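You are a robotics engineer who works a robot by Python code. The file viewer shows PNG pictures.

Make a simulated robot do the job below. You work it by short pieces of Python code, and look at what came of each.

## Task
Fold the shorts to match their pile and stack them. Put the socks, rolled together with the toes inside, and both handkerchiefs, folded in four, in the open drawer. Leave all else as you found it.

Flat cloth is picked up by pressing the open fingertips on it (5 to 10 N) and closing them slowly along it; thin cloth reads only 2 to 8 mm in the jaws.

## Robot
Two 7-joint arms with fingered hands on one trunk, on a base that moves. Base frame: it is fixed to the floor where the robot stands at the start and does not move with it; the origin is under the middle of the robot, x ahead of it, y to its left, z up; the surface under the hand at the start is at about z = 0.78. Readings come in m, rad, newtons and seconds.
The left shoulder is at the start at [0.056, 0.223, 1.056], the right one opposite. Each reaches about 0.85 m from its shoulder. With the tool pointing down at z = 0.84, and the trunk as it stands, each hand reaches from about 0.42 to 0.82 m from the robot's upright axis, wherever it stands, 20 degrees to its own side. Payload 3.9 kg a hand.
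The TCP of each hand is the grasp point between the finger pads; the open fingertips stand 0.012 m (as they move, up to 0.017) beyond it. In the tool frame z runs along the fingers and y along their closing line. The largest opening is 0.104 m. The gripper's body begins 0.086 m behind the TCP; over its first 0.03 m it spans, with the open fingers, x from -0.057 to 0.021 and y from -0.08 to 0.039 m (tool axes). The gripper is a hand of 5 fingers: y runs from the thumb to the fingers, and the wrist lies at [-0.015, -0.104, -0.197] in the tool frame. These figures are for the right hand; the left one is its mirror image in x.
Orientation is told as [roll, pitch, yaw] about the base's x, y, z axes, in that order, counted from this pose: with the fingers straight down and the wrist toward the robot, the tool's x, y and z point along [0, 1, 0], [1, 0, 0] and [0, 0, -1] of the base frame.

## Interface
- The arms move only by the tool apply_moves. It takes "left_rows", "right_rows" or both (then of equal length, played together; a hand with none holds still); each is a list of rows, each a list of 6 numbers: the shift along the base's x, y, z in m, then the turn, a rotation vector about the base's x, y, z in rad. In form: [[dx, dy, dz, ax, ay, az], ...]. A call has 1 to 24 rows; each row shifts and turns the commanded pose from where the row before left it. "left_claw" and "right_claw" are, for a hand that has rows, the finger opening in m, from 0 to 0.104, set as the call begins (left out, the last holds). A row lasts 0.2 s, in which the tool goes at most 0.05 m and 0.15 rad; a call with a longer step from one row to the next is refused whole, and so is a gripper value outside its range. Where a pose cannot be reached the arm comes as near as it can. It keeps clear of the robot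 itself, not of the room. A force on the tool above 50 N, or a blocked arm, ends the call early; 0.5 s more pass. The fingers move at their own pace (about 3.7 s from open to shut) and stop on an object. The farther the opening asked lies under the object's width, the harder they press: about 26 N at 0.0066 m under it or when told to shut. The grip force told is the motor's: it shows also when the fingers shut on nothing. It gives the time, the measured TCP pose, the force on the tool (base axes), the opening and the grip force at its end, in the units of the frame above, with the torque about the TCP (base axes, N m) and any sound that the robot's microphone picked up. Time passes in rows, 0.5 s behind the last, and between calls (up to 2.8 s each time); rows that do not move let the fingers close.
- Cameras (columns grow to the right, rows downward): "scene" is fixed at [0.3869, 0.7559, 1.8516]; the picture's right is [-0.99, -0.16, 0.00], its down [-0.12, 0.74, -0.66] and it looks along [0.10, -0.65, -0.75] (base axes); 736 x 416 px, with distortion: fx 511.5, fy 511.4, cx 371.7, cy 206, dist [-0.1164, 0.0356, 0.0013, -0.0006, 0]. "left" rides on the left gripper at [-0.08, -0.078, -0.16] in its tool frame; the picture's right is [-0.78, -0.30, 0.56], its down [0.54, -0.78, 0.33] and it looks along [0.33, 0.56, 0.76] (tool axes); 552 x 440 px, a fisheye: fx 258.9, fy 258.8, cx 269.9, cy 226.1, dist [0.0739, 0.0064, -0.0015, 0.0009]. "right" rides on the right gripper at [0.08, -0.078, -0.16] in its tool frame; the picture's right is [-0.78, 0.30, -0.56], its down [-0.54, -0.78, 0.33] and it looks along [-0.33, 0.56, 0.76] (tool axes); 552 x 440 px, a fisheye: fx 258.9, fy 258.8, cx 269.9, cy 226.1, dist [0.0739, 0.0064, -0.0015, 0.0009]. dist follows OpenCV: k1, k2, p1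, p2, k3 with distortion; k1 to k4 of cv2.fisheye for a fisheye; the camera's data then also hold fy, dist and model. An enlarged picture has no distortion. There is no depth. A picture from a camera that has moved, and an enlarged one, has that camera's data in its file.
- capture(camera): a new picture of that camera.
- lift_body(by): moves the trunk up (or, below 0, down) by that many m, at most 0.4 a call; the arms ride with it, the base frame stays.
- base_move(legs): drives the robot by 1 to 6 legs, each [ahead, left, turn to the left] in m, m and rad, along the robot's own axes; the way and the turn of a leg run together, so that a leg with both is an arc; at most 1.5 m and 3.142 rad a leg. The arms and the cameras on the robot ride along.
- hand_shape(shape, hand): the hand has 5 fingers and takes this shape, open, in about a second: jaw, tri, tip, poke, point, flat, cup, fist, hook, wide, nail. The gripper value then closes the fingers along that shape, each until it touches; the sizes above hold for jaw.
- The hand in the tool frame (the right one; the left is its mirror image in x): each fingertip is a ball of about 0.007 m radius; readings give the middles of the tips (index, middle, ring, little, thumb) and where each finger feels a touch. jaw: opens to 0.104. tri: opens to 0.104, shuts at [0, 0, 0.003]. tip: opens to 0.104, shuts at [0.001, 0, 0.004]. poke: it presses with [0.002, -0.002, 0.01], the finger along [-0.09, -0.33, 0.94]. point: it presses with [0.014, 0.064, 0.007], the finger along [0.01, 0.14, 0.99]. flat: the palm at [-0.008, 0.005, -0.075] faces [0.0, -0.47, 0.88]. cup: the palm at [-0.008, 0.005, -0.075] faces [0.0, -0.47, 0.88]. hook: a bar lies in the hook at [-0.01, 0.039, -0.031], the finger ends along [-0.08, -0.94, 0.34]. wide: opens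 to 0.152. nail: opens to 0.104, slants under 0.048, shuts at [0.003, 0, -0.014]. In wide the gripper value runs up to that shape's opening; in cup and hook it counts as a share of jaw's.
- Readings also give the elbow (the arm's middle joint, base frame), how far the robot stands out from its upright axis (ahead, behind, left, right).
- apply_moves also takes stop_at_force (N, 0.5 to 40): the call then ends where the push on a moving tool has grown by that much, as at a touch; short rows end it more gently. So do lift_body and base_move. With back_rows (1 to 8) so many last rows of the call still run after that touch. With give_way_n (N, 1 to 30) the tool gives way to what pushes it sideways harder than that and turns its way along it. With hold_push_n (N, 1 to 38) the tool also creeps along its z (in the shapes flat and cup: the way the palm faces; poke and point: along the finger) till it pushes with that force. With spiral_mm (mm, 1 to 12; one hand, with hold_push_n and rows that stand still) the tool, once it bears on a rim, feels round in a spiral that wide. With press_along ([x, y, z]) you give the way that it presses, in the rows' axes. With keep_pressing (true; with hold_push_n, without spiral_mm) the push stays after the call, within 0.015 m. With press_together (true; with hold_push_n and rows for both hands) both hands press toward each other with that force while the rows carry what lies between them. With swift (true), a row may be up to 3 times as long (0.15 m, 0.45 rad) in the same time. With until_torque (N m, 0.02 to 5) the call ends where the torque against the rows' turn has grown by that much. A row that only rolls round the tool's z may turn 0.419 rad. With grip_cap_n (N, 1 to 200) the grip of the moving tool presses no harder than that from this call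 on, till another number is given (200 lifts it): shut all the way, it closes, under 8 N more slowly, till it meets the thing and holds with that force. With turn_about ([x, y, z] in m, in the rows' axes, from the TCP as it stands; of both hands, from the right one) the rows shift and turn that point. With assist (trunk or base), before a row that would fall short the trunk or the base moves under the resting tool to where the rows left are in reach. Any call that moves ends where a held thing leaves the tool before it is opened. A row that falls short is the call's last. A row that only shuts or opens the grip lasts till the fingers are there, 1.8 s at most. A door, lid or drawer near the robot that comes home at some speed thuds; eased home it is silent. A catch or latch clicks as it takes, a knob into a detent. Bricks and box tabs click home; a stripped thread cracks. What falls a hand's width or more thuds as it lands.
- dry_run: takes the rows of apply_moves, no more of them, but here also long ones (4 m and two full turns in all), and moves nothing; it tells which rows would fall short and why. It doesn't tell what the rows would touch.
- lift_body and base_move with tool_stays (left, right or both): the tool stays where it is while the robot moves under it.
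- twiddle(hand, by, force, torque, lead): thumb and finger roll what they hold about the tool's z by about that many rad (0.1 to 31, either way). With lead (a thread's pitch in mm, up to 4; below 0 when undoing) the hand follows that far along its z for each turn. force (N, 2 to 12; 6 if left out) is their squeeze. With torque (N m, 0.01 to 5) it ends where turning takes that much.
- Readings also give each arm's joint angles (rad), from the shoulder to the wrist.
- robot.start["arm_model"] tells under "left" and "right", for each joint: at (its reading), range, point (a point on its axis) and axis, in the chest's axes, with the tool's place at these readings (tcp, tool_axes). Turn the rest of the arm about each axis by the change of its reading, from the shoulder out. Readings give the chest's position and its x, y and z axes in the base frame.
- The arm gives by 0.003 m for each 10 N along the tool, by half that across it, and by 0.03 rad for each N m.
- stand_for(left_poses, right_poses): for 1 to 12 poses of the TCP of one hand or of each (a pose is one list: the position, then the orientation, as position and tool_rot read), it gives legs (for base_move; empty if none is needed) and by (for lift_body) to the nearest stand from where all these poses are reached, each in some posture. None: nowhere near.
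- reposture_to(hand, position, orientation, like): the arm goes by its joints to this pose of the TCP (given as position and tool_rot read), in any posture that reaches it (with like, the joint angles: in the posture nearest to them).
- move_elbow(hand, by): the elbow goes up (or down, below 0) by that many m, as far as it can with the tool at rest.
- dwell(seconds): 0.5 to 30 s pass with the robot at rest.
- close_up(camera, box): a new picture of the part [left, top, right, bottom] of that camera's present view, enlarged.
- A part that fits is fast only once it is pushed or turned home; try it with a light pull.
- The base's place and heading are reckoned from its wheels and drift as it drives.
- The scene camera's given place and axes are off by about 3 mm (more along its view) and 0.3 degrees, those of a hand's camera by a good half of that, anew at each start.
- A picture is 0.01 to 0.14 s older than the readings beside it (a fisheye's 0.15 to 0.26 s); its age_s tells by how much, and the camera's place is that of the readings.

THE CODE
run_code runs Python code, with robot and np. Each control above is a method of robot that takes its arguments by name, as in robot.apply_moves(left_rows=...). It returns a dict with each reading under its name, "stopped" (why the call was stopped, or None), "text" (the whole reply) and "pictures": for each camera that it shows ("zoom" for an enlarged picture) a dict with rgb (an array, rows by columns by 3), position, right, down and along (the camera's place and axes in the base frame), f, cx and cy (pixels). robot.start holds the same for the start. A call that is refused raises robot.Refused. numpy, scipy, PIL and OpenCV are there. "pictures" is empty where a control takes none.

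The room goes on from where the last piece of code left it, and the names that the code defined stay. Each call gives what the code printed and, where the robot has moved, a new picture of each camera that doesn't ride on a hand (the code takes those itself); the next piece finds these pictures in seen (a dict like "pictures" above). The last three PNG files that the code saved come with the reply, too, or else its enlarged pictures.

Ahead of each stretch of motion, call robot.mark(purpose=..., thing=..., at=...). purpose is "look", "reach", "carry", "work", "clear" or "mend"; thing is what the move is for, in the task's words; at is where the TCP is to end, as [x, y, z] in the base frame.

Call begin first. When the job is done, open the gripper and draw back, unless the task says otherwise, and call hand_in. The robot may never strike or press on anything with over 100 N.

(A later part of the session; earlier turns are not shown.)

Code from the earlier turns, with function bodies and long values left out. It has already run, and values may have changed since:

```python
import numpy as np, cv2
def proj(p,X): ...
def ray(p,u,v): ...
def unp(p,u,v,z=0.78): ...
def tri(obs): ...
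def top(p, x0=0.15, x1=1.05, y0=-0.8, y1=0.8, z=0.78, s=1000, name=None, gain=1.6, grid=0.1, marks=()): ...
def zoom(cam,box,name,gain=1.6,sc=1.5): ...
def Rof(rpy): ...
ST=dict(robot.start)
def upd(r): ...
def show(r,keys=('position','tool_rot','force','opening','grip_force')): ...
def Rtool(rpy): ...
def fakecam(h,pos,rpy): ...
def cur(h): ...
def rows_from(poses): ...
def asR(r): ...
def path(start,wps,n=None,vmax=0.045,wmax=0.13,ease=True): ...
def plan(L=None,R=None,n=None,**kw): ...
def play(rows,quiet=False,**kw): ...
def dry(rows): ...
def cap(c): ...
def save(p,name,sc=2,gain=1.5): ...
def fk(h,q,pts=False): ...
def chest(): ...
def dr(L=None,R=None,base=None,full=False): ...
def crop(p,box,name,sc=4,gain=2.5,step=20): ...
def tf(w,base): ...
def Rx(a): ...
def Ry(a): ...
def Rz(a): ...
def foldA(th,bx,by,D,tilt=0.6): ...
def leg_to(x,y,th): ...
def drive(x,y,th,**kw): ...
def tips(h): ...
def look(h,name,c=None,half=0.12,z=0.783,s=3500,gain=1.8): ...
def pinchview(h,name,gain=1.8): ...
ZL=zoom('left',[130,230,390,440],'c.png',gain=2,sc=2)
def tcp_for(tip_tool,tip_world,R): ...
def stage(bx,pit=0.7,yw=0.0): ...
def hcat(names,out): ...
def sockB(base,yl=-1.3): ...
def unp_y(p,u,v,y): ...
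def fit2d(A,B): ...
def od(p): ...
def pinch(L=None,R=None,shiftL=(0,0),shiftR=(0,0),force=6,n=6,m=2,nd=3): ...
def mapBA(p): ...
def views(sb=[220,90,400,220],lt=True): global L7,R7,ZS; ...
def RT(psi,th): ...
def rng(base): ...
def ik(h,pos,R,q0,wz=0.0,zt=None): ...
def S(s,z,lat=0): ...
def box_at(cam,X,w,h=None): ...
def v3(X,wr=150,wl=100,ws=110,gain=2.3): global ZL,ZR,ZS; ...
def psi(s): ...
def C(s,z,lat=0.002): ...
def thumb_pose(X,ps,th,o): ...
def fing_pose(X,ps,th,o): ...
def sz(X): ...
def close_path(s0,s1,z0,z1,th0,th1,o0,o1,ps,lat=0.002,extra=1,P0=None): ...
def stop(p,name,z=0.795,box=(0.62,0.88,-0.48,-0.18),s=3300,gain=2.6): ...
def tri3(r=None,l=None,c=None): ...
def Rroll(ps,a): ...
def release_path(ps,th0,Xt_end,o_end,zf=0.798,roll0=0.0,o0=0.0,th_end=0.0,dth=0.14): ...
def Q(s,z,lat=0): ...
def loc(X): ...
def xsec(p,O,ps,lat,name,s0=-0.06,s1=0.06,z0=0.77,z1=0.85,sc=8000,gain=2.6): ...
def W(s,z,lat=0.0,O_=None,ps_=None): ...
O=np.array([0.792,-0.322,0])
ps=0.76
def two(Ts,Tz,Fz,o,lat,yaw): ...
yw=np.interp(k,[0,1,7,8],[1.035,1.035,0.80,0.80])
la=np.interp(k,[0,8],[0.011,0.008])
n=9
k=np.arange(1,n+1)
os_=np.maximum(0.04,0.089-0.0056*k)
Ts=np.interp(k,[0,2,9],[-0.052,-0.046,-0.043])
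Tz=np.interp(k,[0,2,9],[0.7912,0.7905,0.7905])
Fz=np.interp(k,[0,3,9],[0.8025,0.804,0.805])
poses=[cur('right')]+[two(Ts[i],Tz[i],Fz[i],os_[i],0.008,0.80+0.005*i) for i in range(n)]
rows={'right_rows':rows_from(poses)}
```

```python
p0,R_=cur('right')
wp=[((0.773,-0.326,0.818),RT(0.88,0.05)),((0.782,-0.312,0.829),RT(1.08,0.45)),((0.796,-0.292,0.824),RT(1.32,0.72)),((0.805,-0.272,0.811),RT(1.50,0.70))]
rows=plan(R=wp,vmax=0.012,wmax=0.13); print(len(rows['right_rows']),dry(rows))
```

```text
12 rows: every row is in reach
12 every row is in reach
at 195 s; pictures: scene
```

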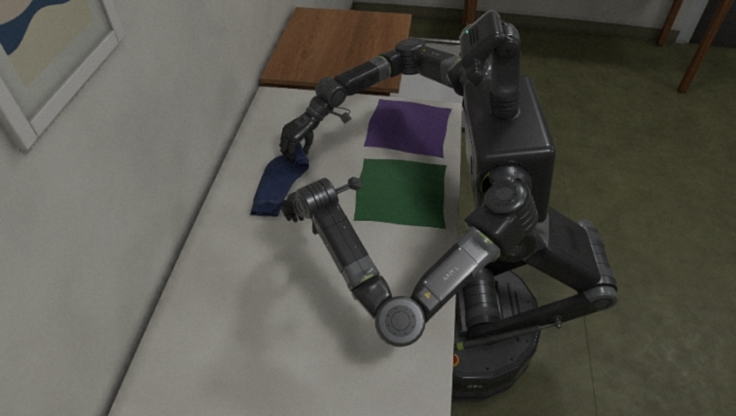

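```python
robot.mark(purpose='work',thing='socks',at=[0.805,-0.272,0.811])
r=upd(robot.apply_moves(right_rows=[[-0.001,-0.001,0.0005,0,0,0]]*3,right_claw=0.0)); show(r)
rows=plan(R=wp,vmax=0.012,wmax=0.13)
play(rows)
print(tips('right').round(3),ST['right_elbow'])
v3(np.array([0.80,-0.28,0.80]),wr=190,wl=120)
top(od(cap('scene')),x0=0.68,x1=0.92,y0=-0.44,y1=-0.05,z=0.79,s=2200,name='t.png',grid=0.02,gain=2.5,marks=tips('right'))
```

```text
t 196.3 stopped: None
  left {'position': [0.6582, -0.0348, 0.8698], 'tool_rot': [0.002, 0.005, -0.888], 'force': [0.0, -0.7, 0.3], 'opening': 0.0405, 'grip_force': 0.1}
  right {'position': [0.7699, -0.3288, 0.8022], 'tool_rot': [0.0, -0.264, 0.841], 'force': [-0.2, -0.6, 0.7], 'opening': 0.0055, 'grip_force': 25.9}
  | right joints allow a turn about the tool's z of: [2.793, -2.793]
t 200.2 stopped: None
  left {'position': [0.6581, -0.0339, 0.8696], 'tool_rot': [0.0, 0.004, -0.888], 'force': [-0.1, -0.8, 0.4], 'opening': 0.0405, 'grip_force': 0.1}
  right {'position': [0.8049, -0.2728, 0.811], 'tool_rot': [-0.009, 0.693, 1.496], 'force': [0.8, 2.7, 0.6], 'opening': 0.0, 'grip_force': 25.5}
  | right joints allow a turn about the tool's z of: [2.094, -0.175]
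[[ 0.799 -0.271  0.802]
 [ 0.819 -0.274  0.807]
 [ 0.833 -0.275  0.811]
 [ 0.849 -0.266  0.82 ]
 [ 0.8   -0.285  0.816]] [0.585, -0.422, 1.033]
at 200 s; pictures: scene, a.png, c.png, t.png
```

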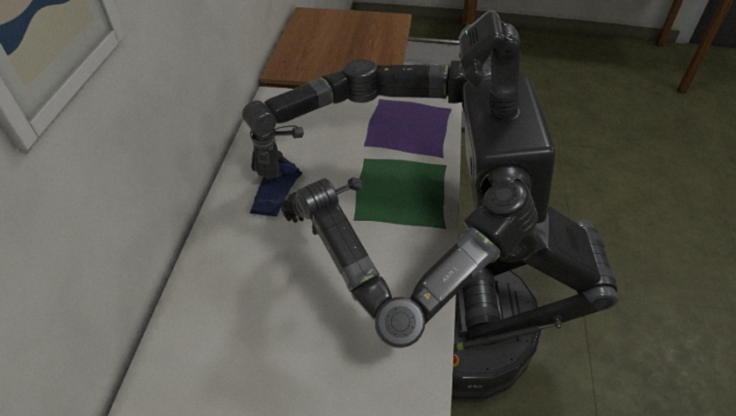

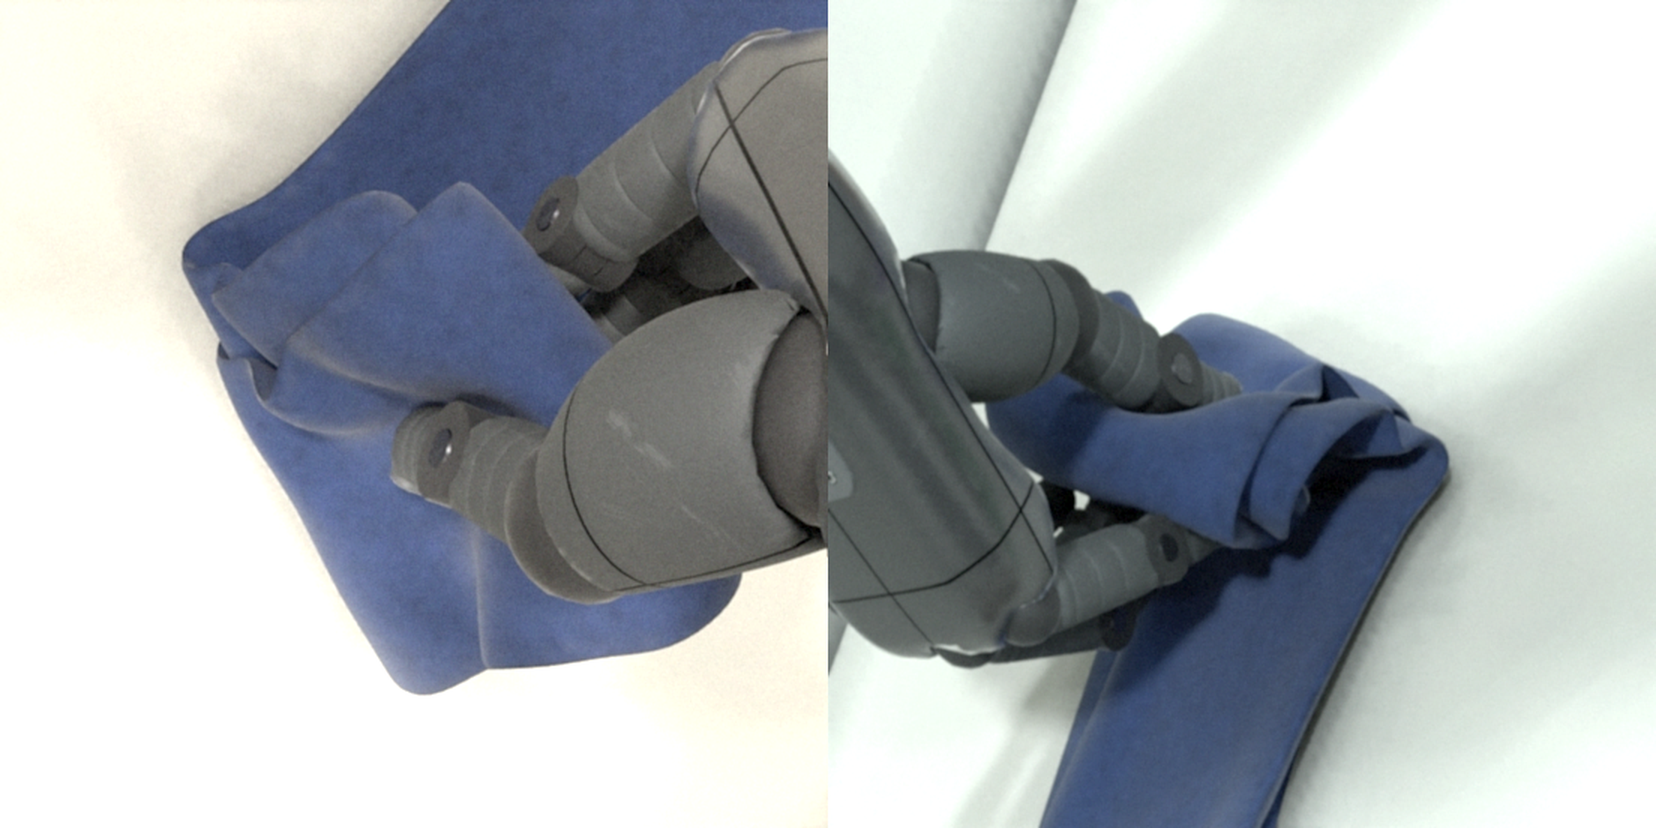

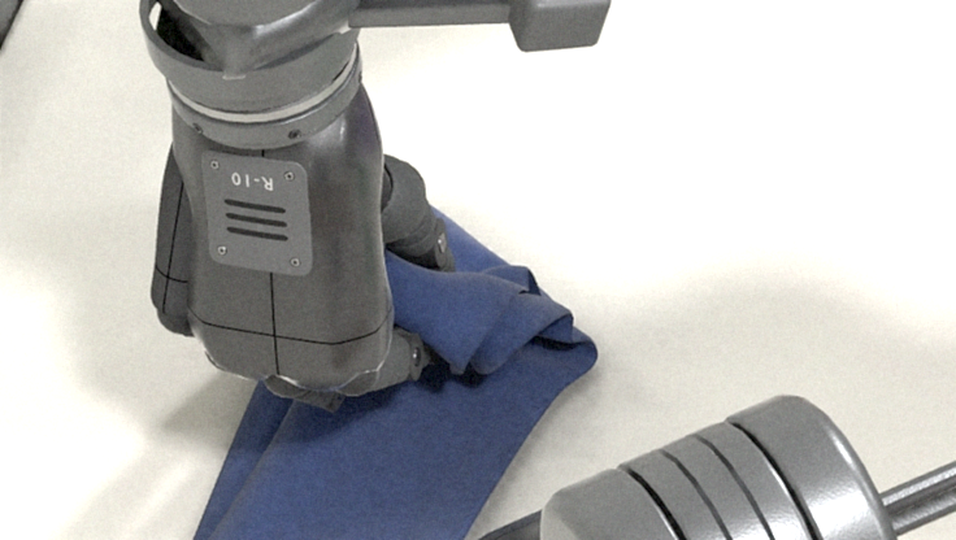

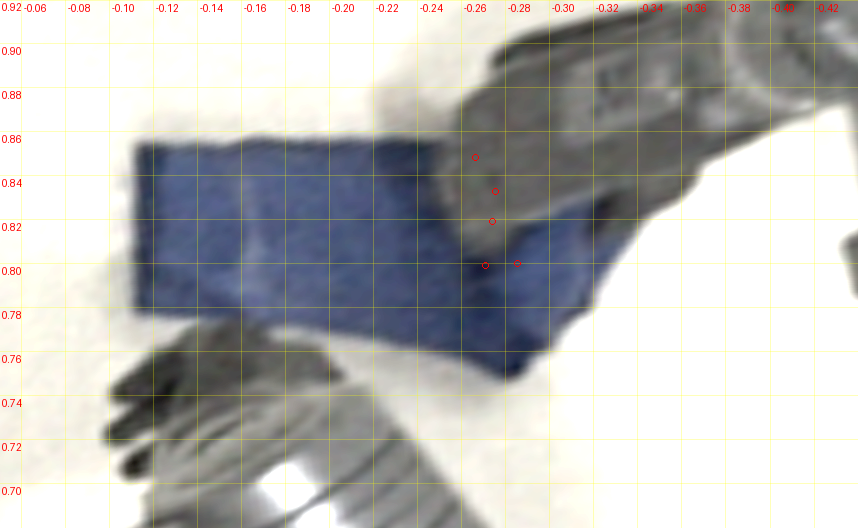

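```python
X0=tips('right')[4]; Xe=np.array([X0[0]+0.003,X0[1]+0.003,0.8105])
rows=release_path(1.52,0.69,Xe,0.062,zf=0.802,o0=0.0,th_end=0.05,dth=0.11)
print(np.round(rows['right_rows'],3),dry(rows))
robot.mark(purpose='work',thing='socks',at=[0.805,-0.245,0.812])
play(rows,right_claw=0.062)
print(tips('right').round(3),ST['right_elbow'])
v3(np.array([0.80,-0.275,0.80]),wr=190,wl=130)
top(cap('right'),x0=0.68,x1=0.92,y0=-0.44,y1=-0.05,z=0.80,s=2200,name='t.png',grid=0.02,gain=2,marks=tips('right'))
```

```text
12 rows: every row is in reach
[[-0.004 -0.002  0.002  0.113  0.     0.019]
 [ 0.     0.003 -0.001  0.11  -0.006  0.   ]
 [ 0.     0.003 -0.     0.11  -0.006 -0.   ]
 [ 0.     0.003 -0.     0.11  -0.006  0.   ]
 [ 0.     0.003  0.001  0.11  -0.006 -0.   ]
 [ 0.     0.003  0.002  0.09  -0.005  0.   ]
 [ 0.     0.003 -0.     0.     0.     0.   ]
 [ 0.     0.003 -0.     0.     0.     0.   ]
 [ 0.     0.003 -0.     0.     0.     0.   ]
 [ 0.     0.003 -0.     0.     0.     0.   ]
 [ 0.     0.003 -0.     0.     0.     0.   ]
 [ 0.     0.    -0.     0.     0.     0.   ]] every row is in reach
t 203.2 stopped: None
  left {'position': [0.6582, -0.0344, 0.8697], 'tool_rot': [0.0, 0.004, -0.888], 'force': [0.0, -0.5, 0.2], 'opening': 0.0405, 'grip_force': 0.1}
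  right {'position': [0.8048, -0.2441, 0.8129], 'tool_rot': [0.003, 0.054, 1.522], 'force': [0.1, 0.3, 0.0], 'opening': 0.0607, 'grip_force': 0.0}
  | right joints allow a turn about the tool's z of: [3.142, -0.524]
[[ 0.8   -0.206  0.808]
 [ 0.818 -0.207  0.807]
 [ 0.834 -0.208  0.811]
 [ 0.851 -0.205  0.822]
 [ 0.803 -0.283  0.812]] [0.566, -0.512, 0.989]
at 203 s; pictures: scene, a.png, c.png, t.png
```

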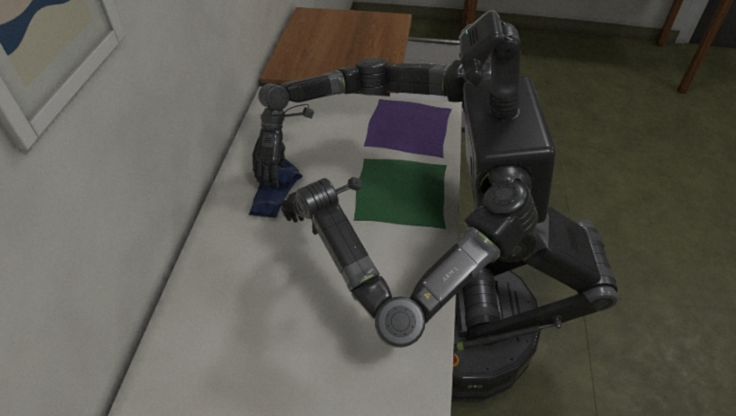

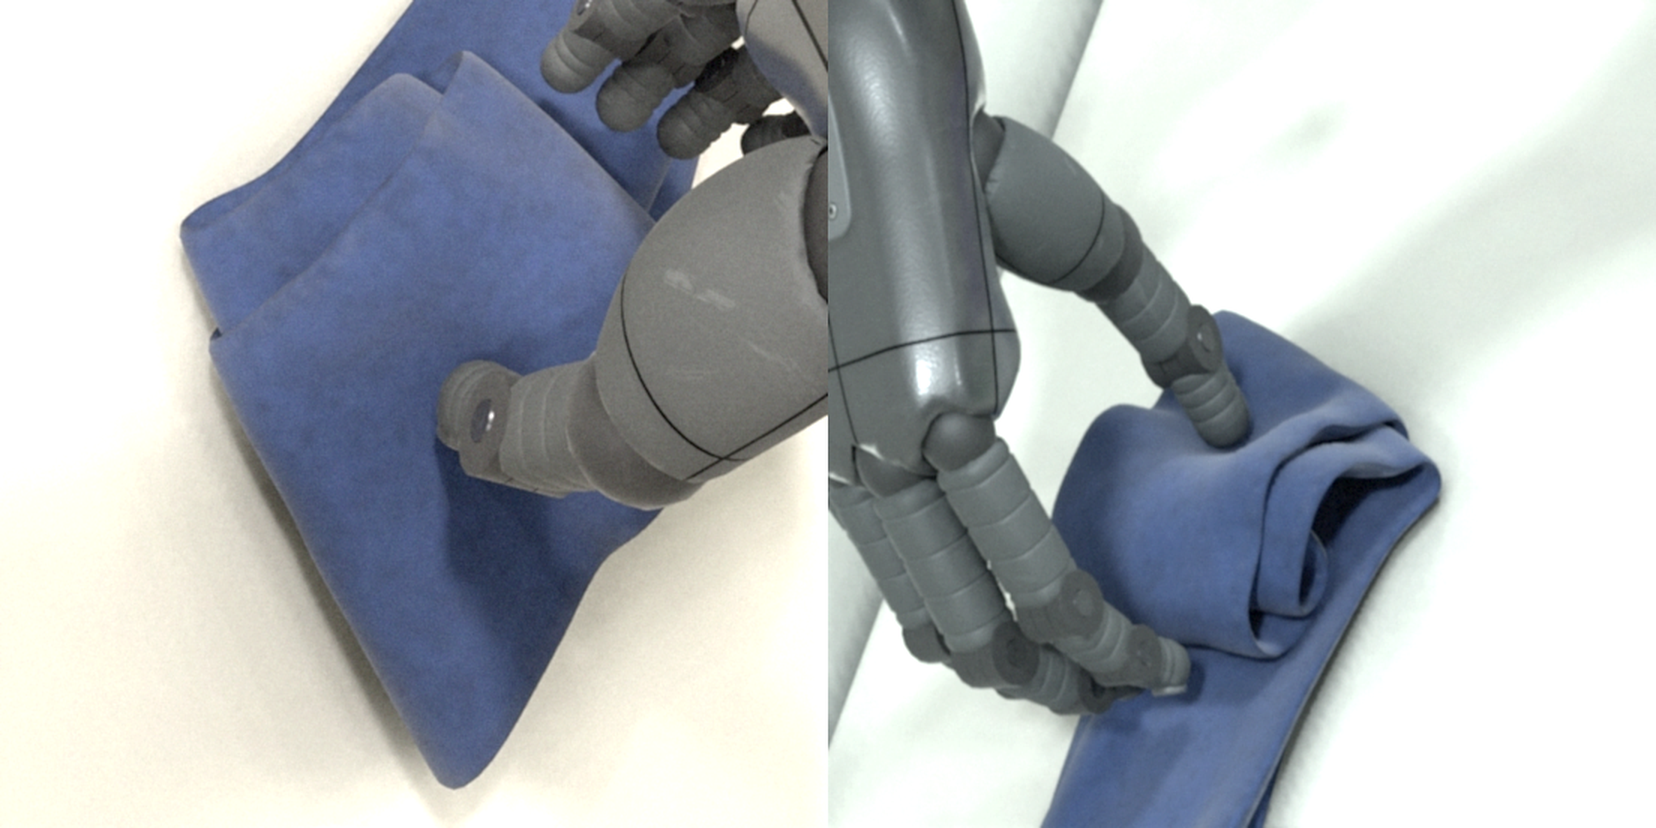

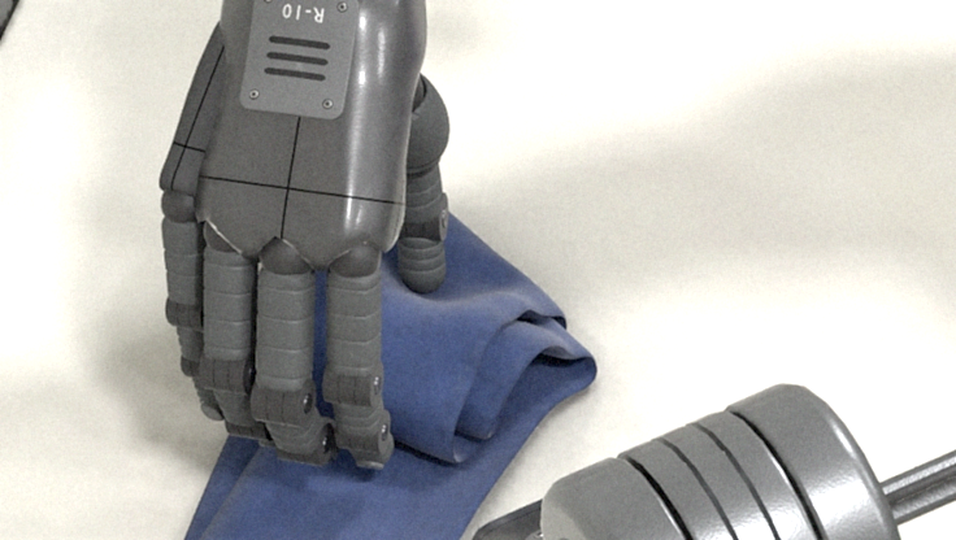

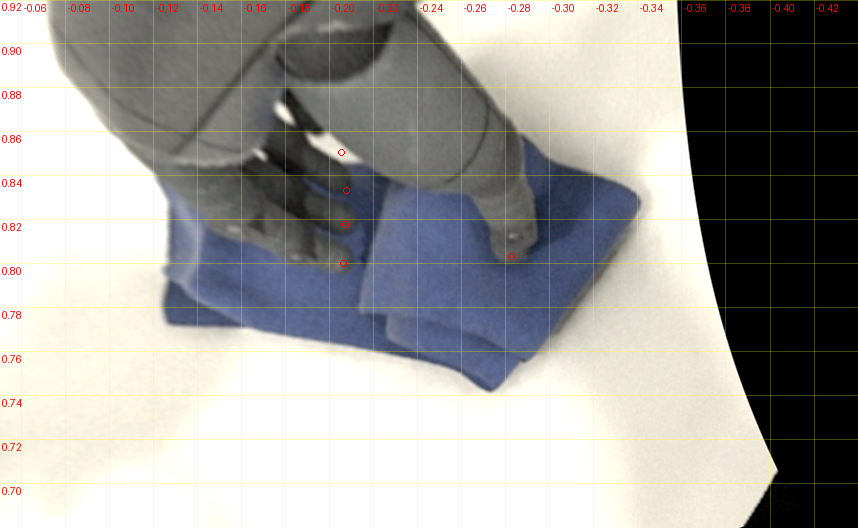

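```python
O=np.array([0.806,-0.275,0]); ps=1.45; e=np.array([np.cos(ps),np.sin(ps),0]); nl=np.array([-np.sin(ps),np.cos(ps),0])
print([loc(t) for t in tips('right')])
n=9; k=np.arange(1,n+1)
os_=np.minimum(0.104,0.061+0.0056*k)
Ts=np.interp(k,[0,1,2,7,9],[-0.008,-0.009,-0.013,-0.057,-0.061]); Tz=np.interp(k,[0,1,2,5,7,9],[0.812,0.821,0.829,0.826,0.810,0.791]); Fz=np.interp(k,[0,3,9],[0.807,0.807,0.803])
yw=np.interp(k,[0,7],[1.52,1.45]); la=np.interp(k,[0,9],[0.002,0.0])
poses=[cur('right')]+[two(Ts[i],Tz[i],Fz[i],os_[i],la[i],yw[i]) for i in range(n)]
rows={'right_rows':rows_from(poses)}; print(dry(rows))
print([np.round(Ts[i]+(os_[i]+0.015)*np.cos(np.arcsin((Tz[i]-Fz[i])/(os_[i]+0.015))),3) for i in range(n)])
robot.mark(purpose='reach',thing='socks',at=[float(v) for v in poses[-1][0]])
play(rows,right_claw=0.104)
print([loc(t) for t in tips('right')],ST['right_elbow'])
v3(W(0.0,0.80,0.005),wr=200,wl=130)
```

```text
[array([0.0675, 0.014 , 0.8085]), array([ 0.069 , -0.0035,  0.8065]), array([ 0.0701, -0.0193,  0.8112]), array([ 0.0745, -0.0359,  0.8221]), array([-0.0079,  0.0019,  0.812 ])]
9 rows: every row is in reach
every row is in reach
[np.float64(0.071), np.float64(0.071), np.float64(0.069), np.float64(0.066), np.float64(0.063), np.float64(0.061), np.float64(0.058), np.float64(0.06), np.float64(0.057)]
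t 205.4 stopped: None
  left {'position': [0.6582, -0.0345, 0.8698], 'tool_rot': [0.002, 0.005, -0.888], 'force': [0.0, -0.4, 0.6], 'opening': 0.0405, 'grip_force': 0.1}
  right {'position': [0.8065, -0.2777, 0.8004], 'tool_rot': [-0.002, -0.1, 1.447], 'force': [0.0, -0.4, 0.2], 'opening': 0.0981, 'grip_force': 0.0}
  | right joints allow a turn about the tool's z of: [3.491, -0.698]
[array([0.0539, 0.0049, 0.8017]), array([ 0.0556, -0.0125,  0.802 ]), array([ 0.0565, -0.0278,  0.8069]), array([ 0.0523, -0.0437,  0.8245]), array([-0.0621, -0.0009,  0.7928])] [0.543, -0.556, 0.966]
at 209 s; pictures: scene, a.png, c.png
```

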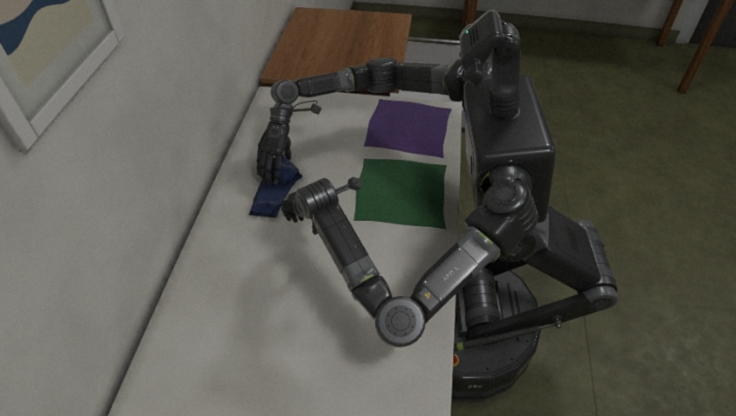

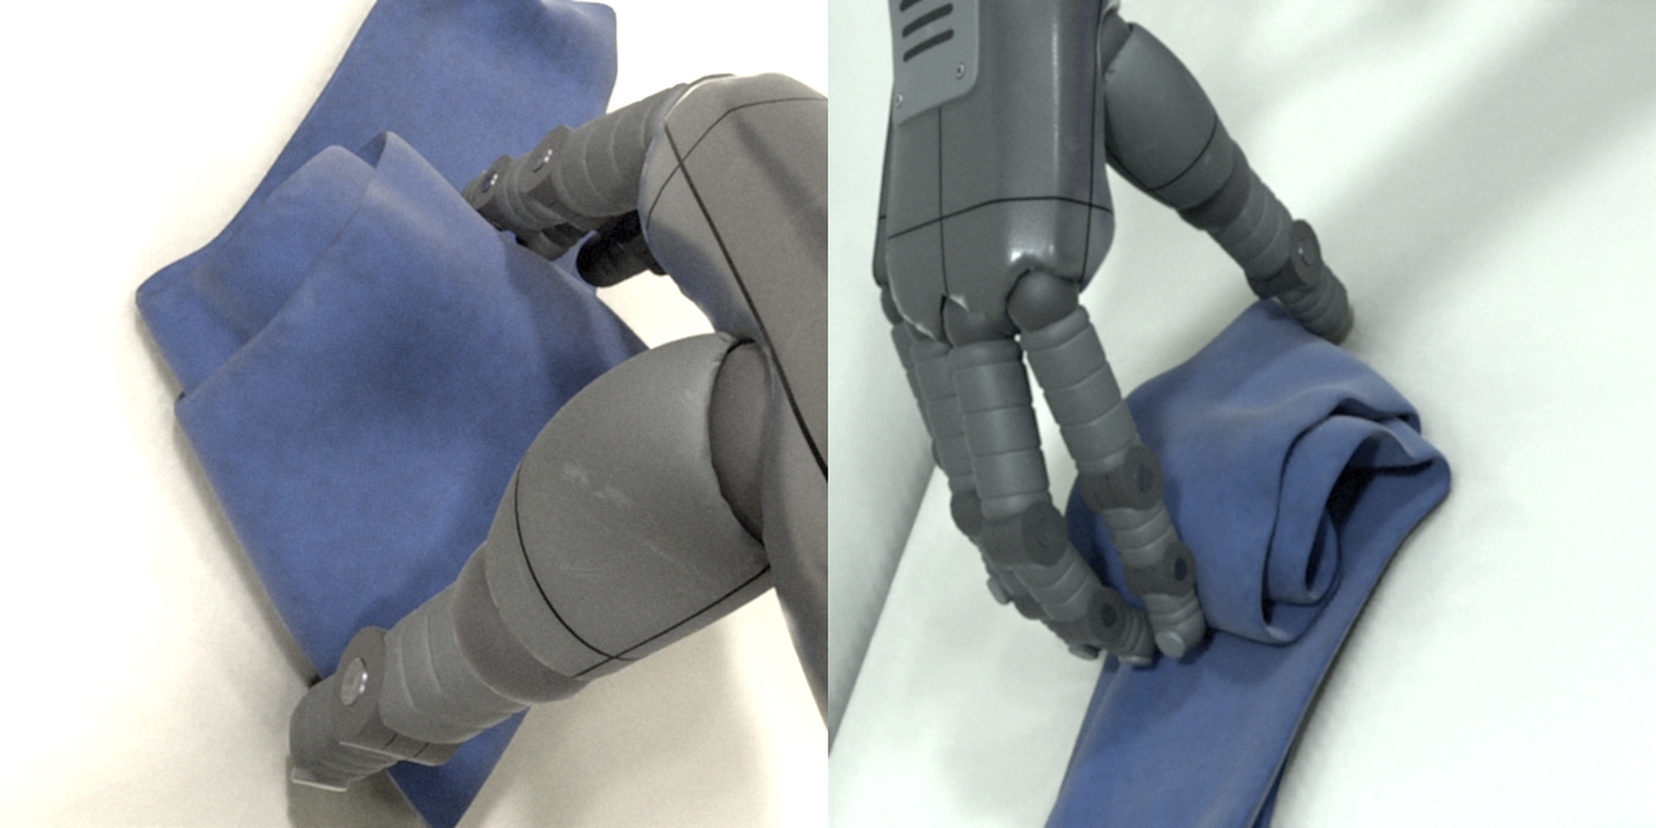

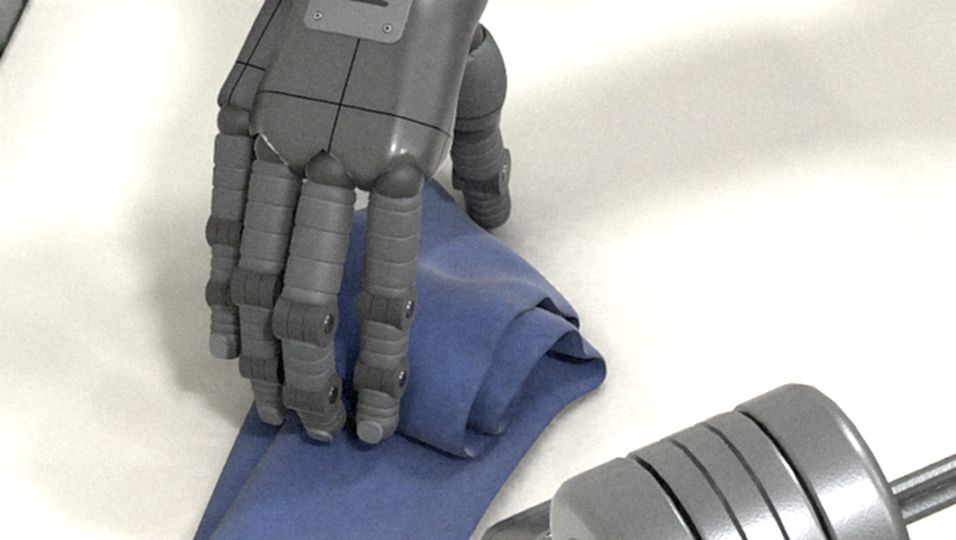

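```python
n=12; k=np.arange(1,n+1)
os_=np.maximum(0.028,0.098-0.0058*k)
Ts=np.interp(k,[0,3,12],[-0.062,-0.060,-0.057]); Tz=np.interp(k,[0,2,12],[0.792,0.7905,0.7905]); Fz=np.interp(k,[0,3,12],[0.802,0.8035,0.8045])
poses=[cur('right')]+[two(Ts[i],Tz[i],Fz[i],os_[i],-0.001,1.45-0.006*i) for i in range(n)]
rows={'right_rows':rows_from(poses)}; print(dry(rows))
robot.mark(purpose='work',thing='socks',at=[float(v) for v in poses[-1][0]])
play(rows,right_claw=0.032)
print([loc(t) for t in tips('right')],ST['right_elbow'])
v3(W(-0.03,0.805,0.005),wr=190,wl=110)
```

```text
12 rows: every row is in reach
every row is in reach
t 215.1 stopped: None
  left {'position': [0.6582, -0.0348, 0.8698], 'tool_rot': [0.002, 0.005, -0.888], 'force': [0.0, -0.5, 0.6], 'opening': 0.0405, 'grip_force': 0.0}
  right {'position': [0.8029, -0.3113, 0.8004], 'tool_rot': [0.003, -0.33, 1.386], 'force': [-0.5, -1.6, 0.2], 'opening': 0.017, 'grip_force': 0.3}
  | right joints allow a turn about the tool's z of: [4.014, -1.047]
[array([-0.0193,  0.0039,  0.8024]), array([-0.0223, -0.0126,  0.8016]), array([-0.0286, -0.0286,  0.8037]), array([-0.0315, -0.0438,  0.8156]), array([-5.230e-02, -2.000e-04,  7.914e-01])] [0.509, -0.596, 0.938]
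at 215 s; pictures: scene, a.png, c.png
```

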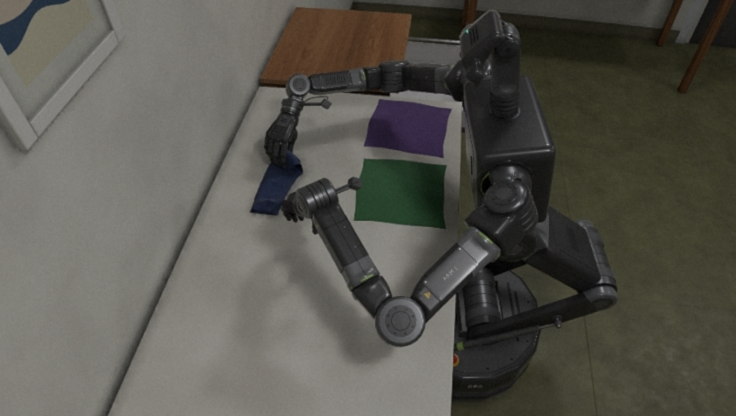

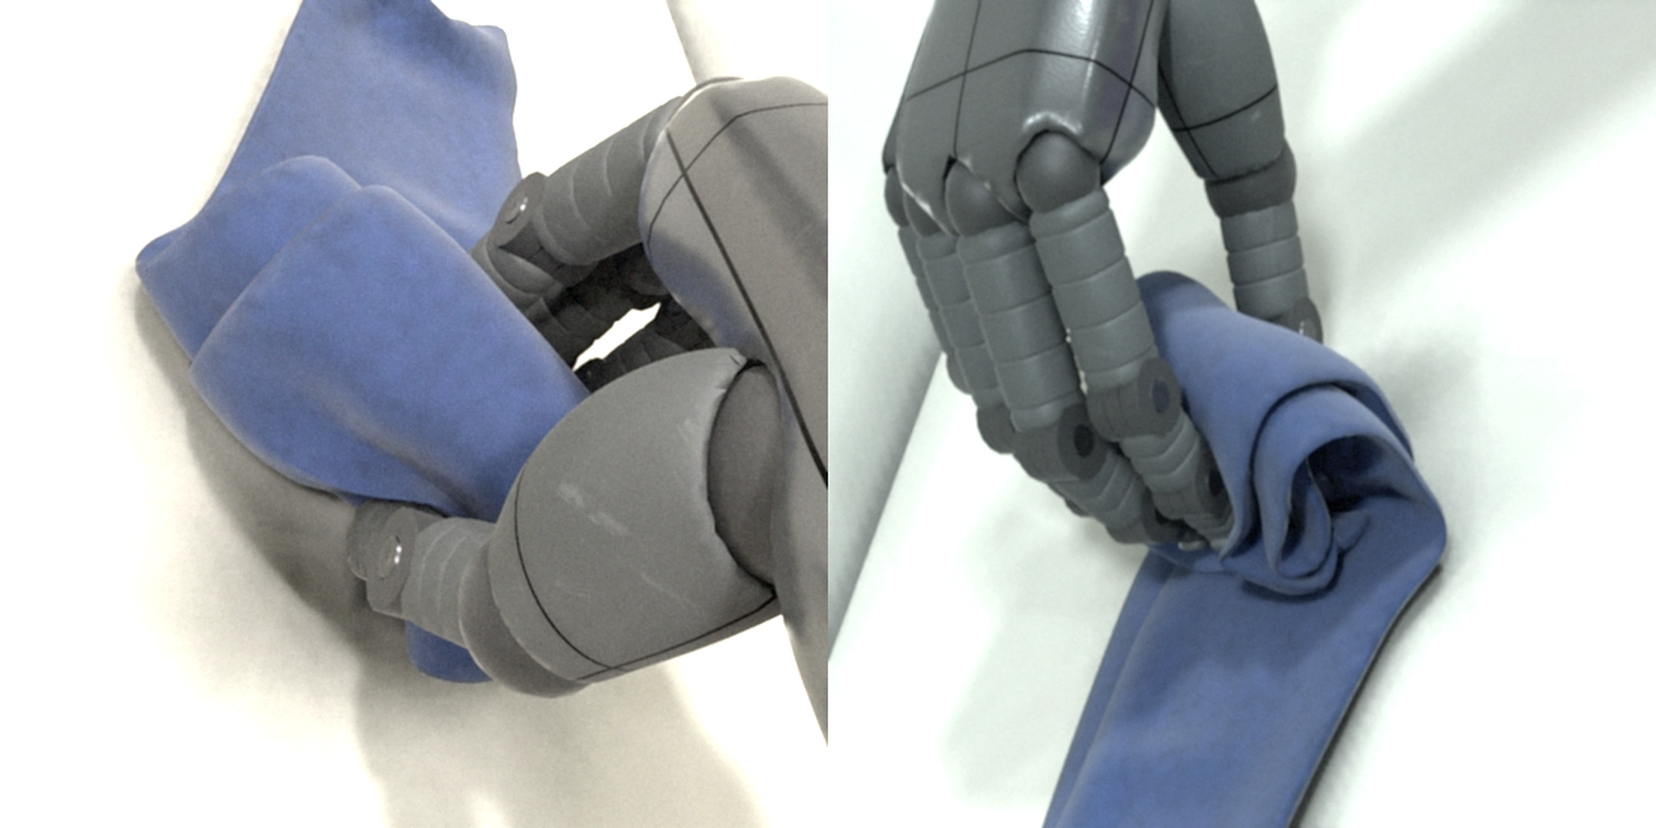

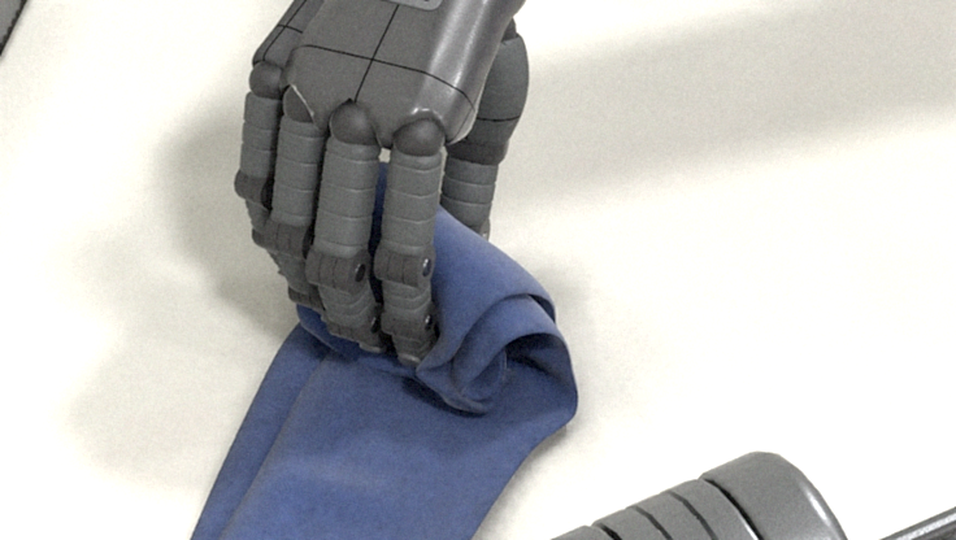

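```python
n=15; k=np.arange(1,n+1)
os_=np.minimum(0.066,0.017+0.0056*k)
Ts=np.interp(k,[0,2,4,6,8,10,12,14,15],[-0.052,-0.050,-0.044,-0.032,-0.016,0.003,0.023,0.043,0.052])
Tz=np.interp(k,[0,2,4,6,8,10,12,14,15],[0.7914,0.795,0.804,0.814,0.820,0.822,0.822,0.819,0.817])
Fz=np.interp(k,[0,2,6,15],[0.802,0.807,0.812,0.812])
poses=[cur('right')]+[two(Ts[i],Tz[i],Fz[i],os_[i],np.interp(i,[0,14],[-0.001,-0.003]),np.interp(i,[0,14],[1.386,1.5])) for i in range(n)]
rows={'right_rows':rows_from(poses)}; print(dry(rows))
robot.mark(purpose='work',thing='socks',at=[float(v) for v in poses[-1][0]])
play(rows,right_claw=0.066)
print([loc(t) for t in tips('right')],ST['right_elbow'])
v3(W(0.04,0.805,0.005),wr=200,wl=140)
top(cap('right'),x0=0.68,x1=0.92,y0=-0.40,y1=-0.05,z=0.80,s=2200,name='t.png',grid=0.02,gain=2,marks=tips('right'))
```

```text
15 rows: every row is in reach
every row is in reach
t 219.2 stopped: None
  left {'position': [0.6582, -0.034, 0.8697], 'tool_rot': [0.0, 0.004, -0.888], 'force': [0.0, -0.6, 0.4], 'opening': 0.0405, 'grip_force': 0.0}
  right {'position': [0.8186, -0.1846, 0.8179], 'tool_rot': [0.003, 0.066, 1.499], 'force': [0.0, 0.0, 0.1], 'opening': 0.0674, 'grip_force': 0.0}
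  | right joints allow a turn about the tool's z of: [2.793, -0.349]
[array([0.1302, 0.0058, 0.8105]), array([ 0.1308, -0.0106,  0.8112]), array([ 0.1326, -0.0274,  0.8149]), array([ 0.1365, -0.0425,  0.8271]), array([ 0.0496, -0.0031,  0.8179])] [0.579, -0.452, 0.998]
at 219 s; pictures: scene, a.png, c.png, t.png
```

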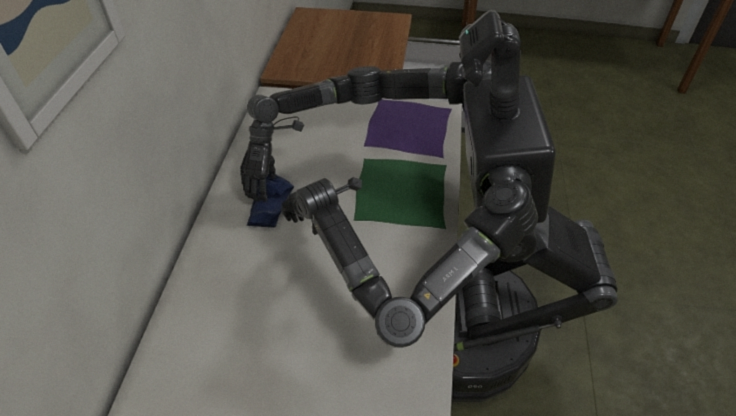

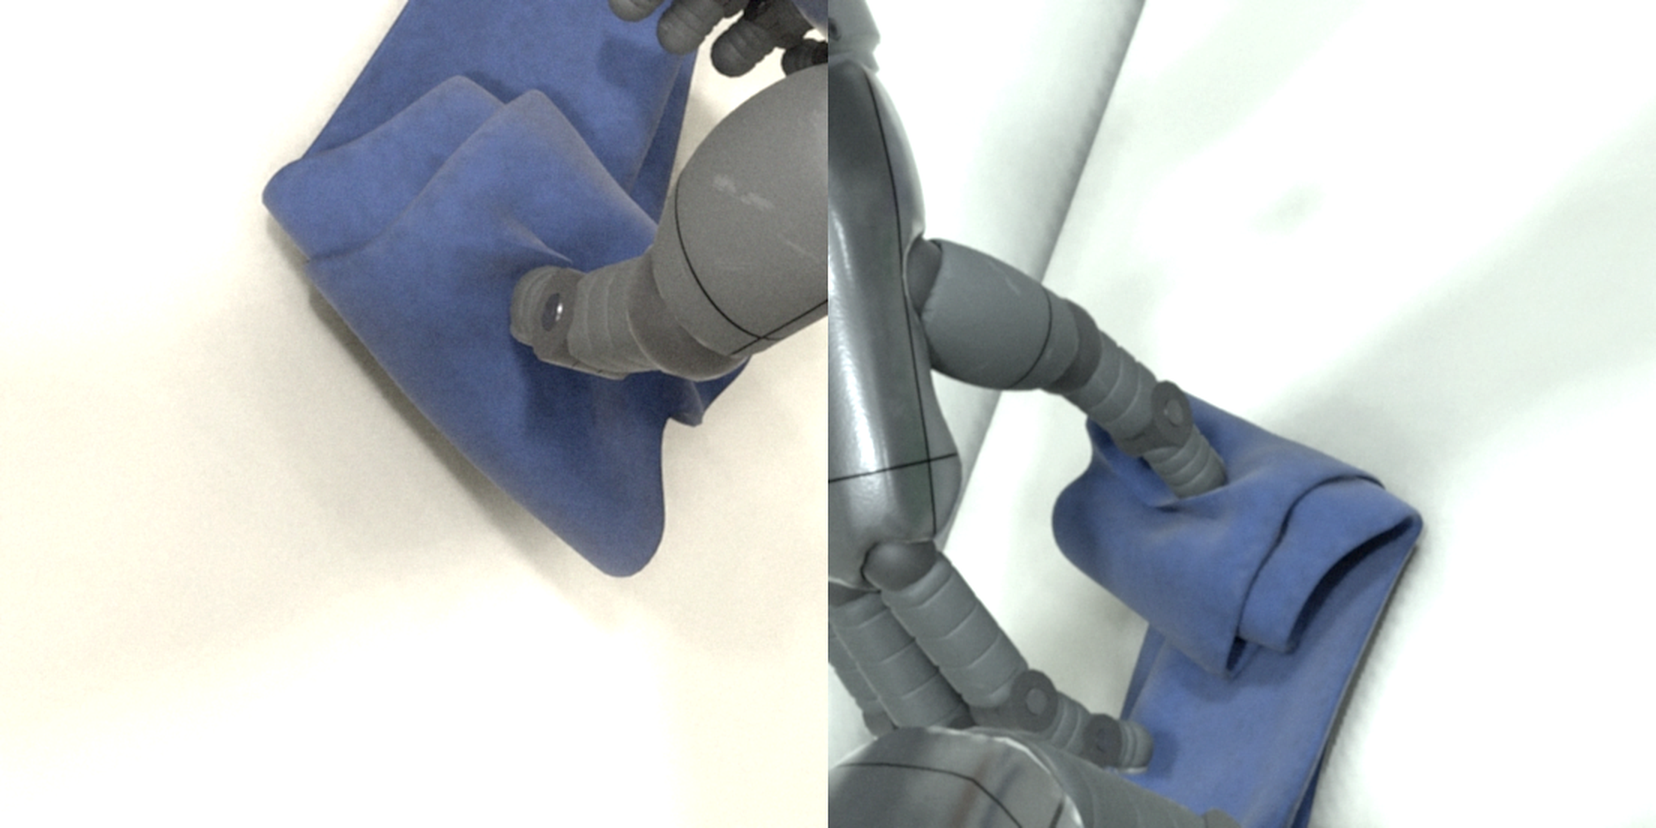

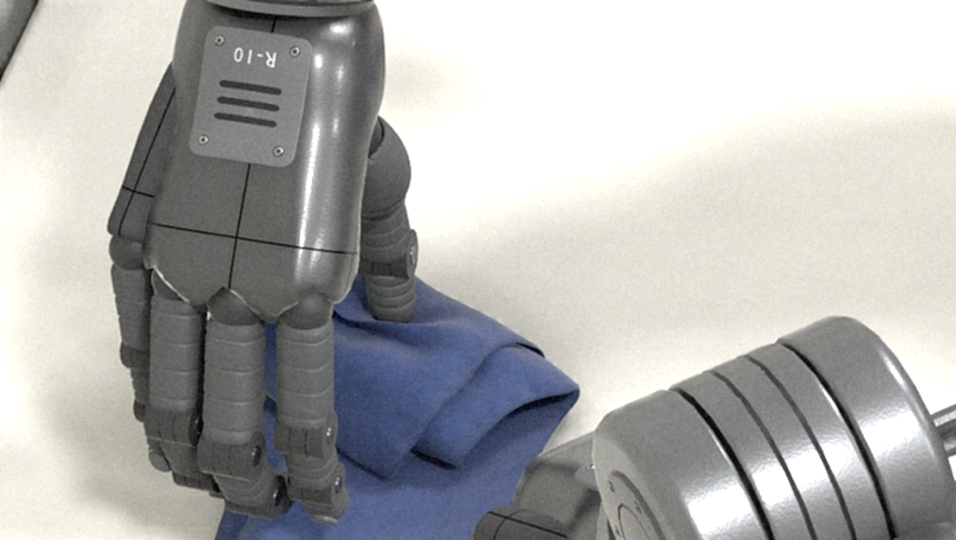

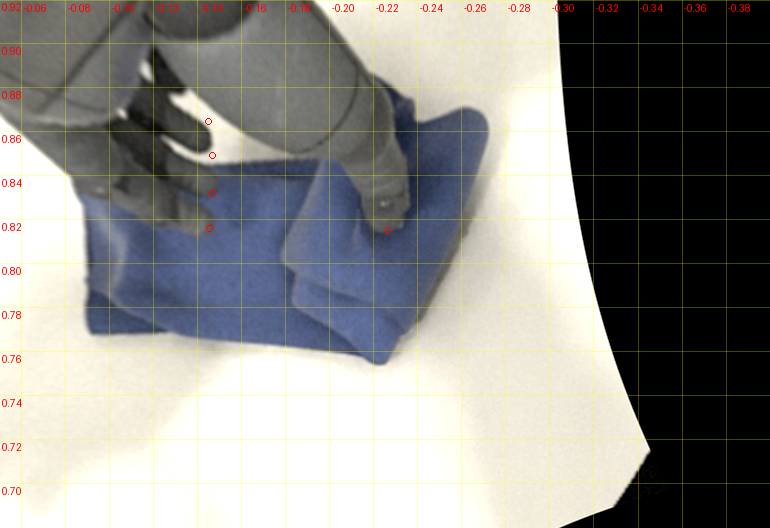

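```python
O=np.array([0.823,-0.222,0]); ps=1.17; e=np.array([np.cos(ps),np.sin(ps),0]); nl=np.array([-np.sin(ps),np.cos(ps),0])
print([loc(t) for t in tips('right')])
n=9; k=np.arange(1,n+1)
os_=np.full(n,0.067)
Ts=np.interp(k,[0,1,2,6,9],[-0.007,-0.007,-0.011,-0.045,-0.048]); Tz=np.interp(k,[0,1,2,4,6,9],[0.818,0.828,0.835,0.833,0.817,0.791]); Fz=np.interp(k,[0,3,6,9],[0.811,0.826,0.836,0.832])
yw=np.interp(k,[0,1,8],[1.5,1.5,1.19]); la=np.interp(k,[0,9],[0.006,0.007])
poses=[cur('right')]+[two(Ts[i],Tz[i],Fz[i],os_[i],la[i],yw[i]) for i in range(n)]
rows={'right_rows':rows_from(poses)}; print(np.round(rows['right_rows'],3),dry(rows))
print([np.round(Ts[i]+(os_[i]+0.015)*np.cos(np.arcsin((Tz[i]-Fz[i])/(os_[i]+0.015))),3) for i in range(n)])
robot.mark(purpose='reach',thing='socks',at=[float(v) for v in poses[-1][0]])
play(rows)
print([loc(t) for t in tips('right')],ST['right_elbow'])
v3(W(0.0,0.805,0.005),wr=200,wl=140)
```

```text
[array([0.0681, 0.0366, 0.8105]), array([0.0732, 0.021 , 0.8112]), array([0.0795, 0.0053, 0.8149]), array([ 0.0875, -0.0081,  0.8271]), array([-0.0069,  0.0057,  0.8179])]
9 rows: every row is in reach
[[-0.001 -0.     0.008 -0.081  0.003  0.001]
 [ 0.    -0.004  0.006 -0.025  0.002 -0.044]
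 [-0.002 -0.008  0.002  0.073 -0.01  -0.044]
 [-0.002 -0.008  0.001  0.052 -0.01  -0.044]
 [-0.002 -0.009 -0.002  0.135 -0.031 -0.044]
 [-0.002 -0.01  -0.002  0.135 -0.037 -0.044]
 [ 0.001 -0.003 -0.005  0.089 -0.029 -0.044]
 [ 0.    -0.003 -0.005  0.09  -0.034 -0.044]
 [-0.001 -0.003 -0.005  0.093 -0.037  0.   ]] every row is in reach
[np.float64(0.074), np.float64(0.07), np.float64(0.062), np.float64(0.054), np.float64(0.045), np.float64(0.035), np.float64(0.032), np.float64(0.028), np.float64(0.023)]
t 221.6 stopped: None
  left {'position': [0.6583, -0.0345, 0.8697], 'tool_rot': [0.002, 0.005, -0.888], 'force': [-0.2, -0.5, 0.6], 'opening': 0.0405, 'grip_force': 0.1}
  right {'position': [0.8098, -0.2321, 0.8143], 'tool_rot': [-0.005, -0.531, 1.195], 'force': [-0.9, -2.5, 0.2], 'opening': 0.0674, 'grip_force': 0.0}
  | right joints allow a turn about the tool's z of: [0.175, -2.094]
[array([0.0221, 0.0146, 0.8302]), array([ 0.0218, -0.0018,  0.8308]), array([ 0.0209, -0.0187,  0.8345]), array([ 0.017 , -0.034 ,  0.8465]), array([-0.0489,  0.0078,  0.7908])] [0.501, -0.585, 0.909]
at 222 s; pictures: scene, a.png, c.png
```

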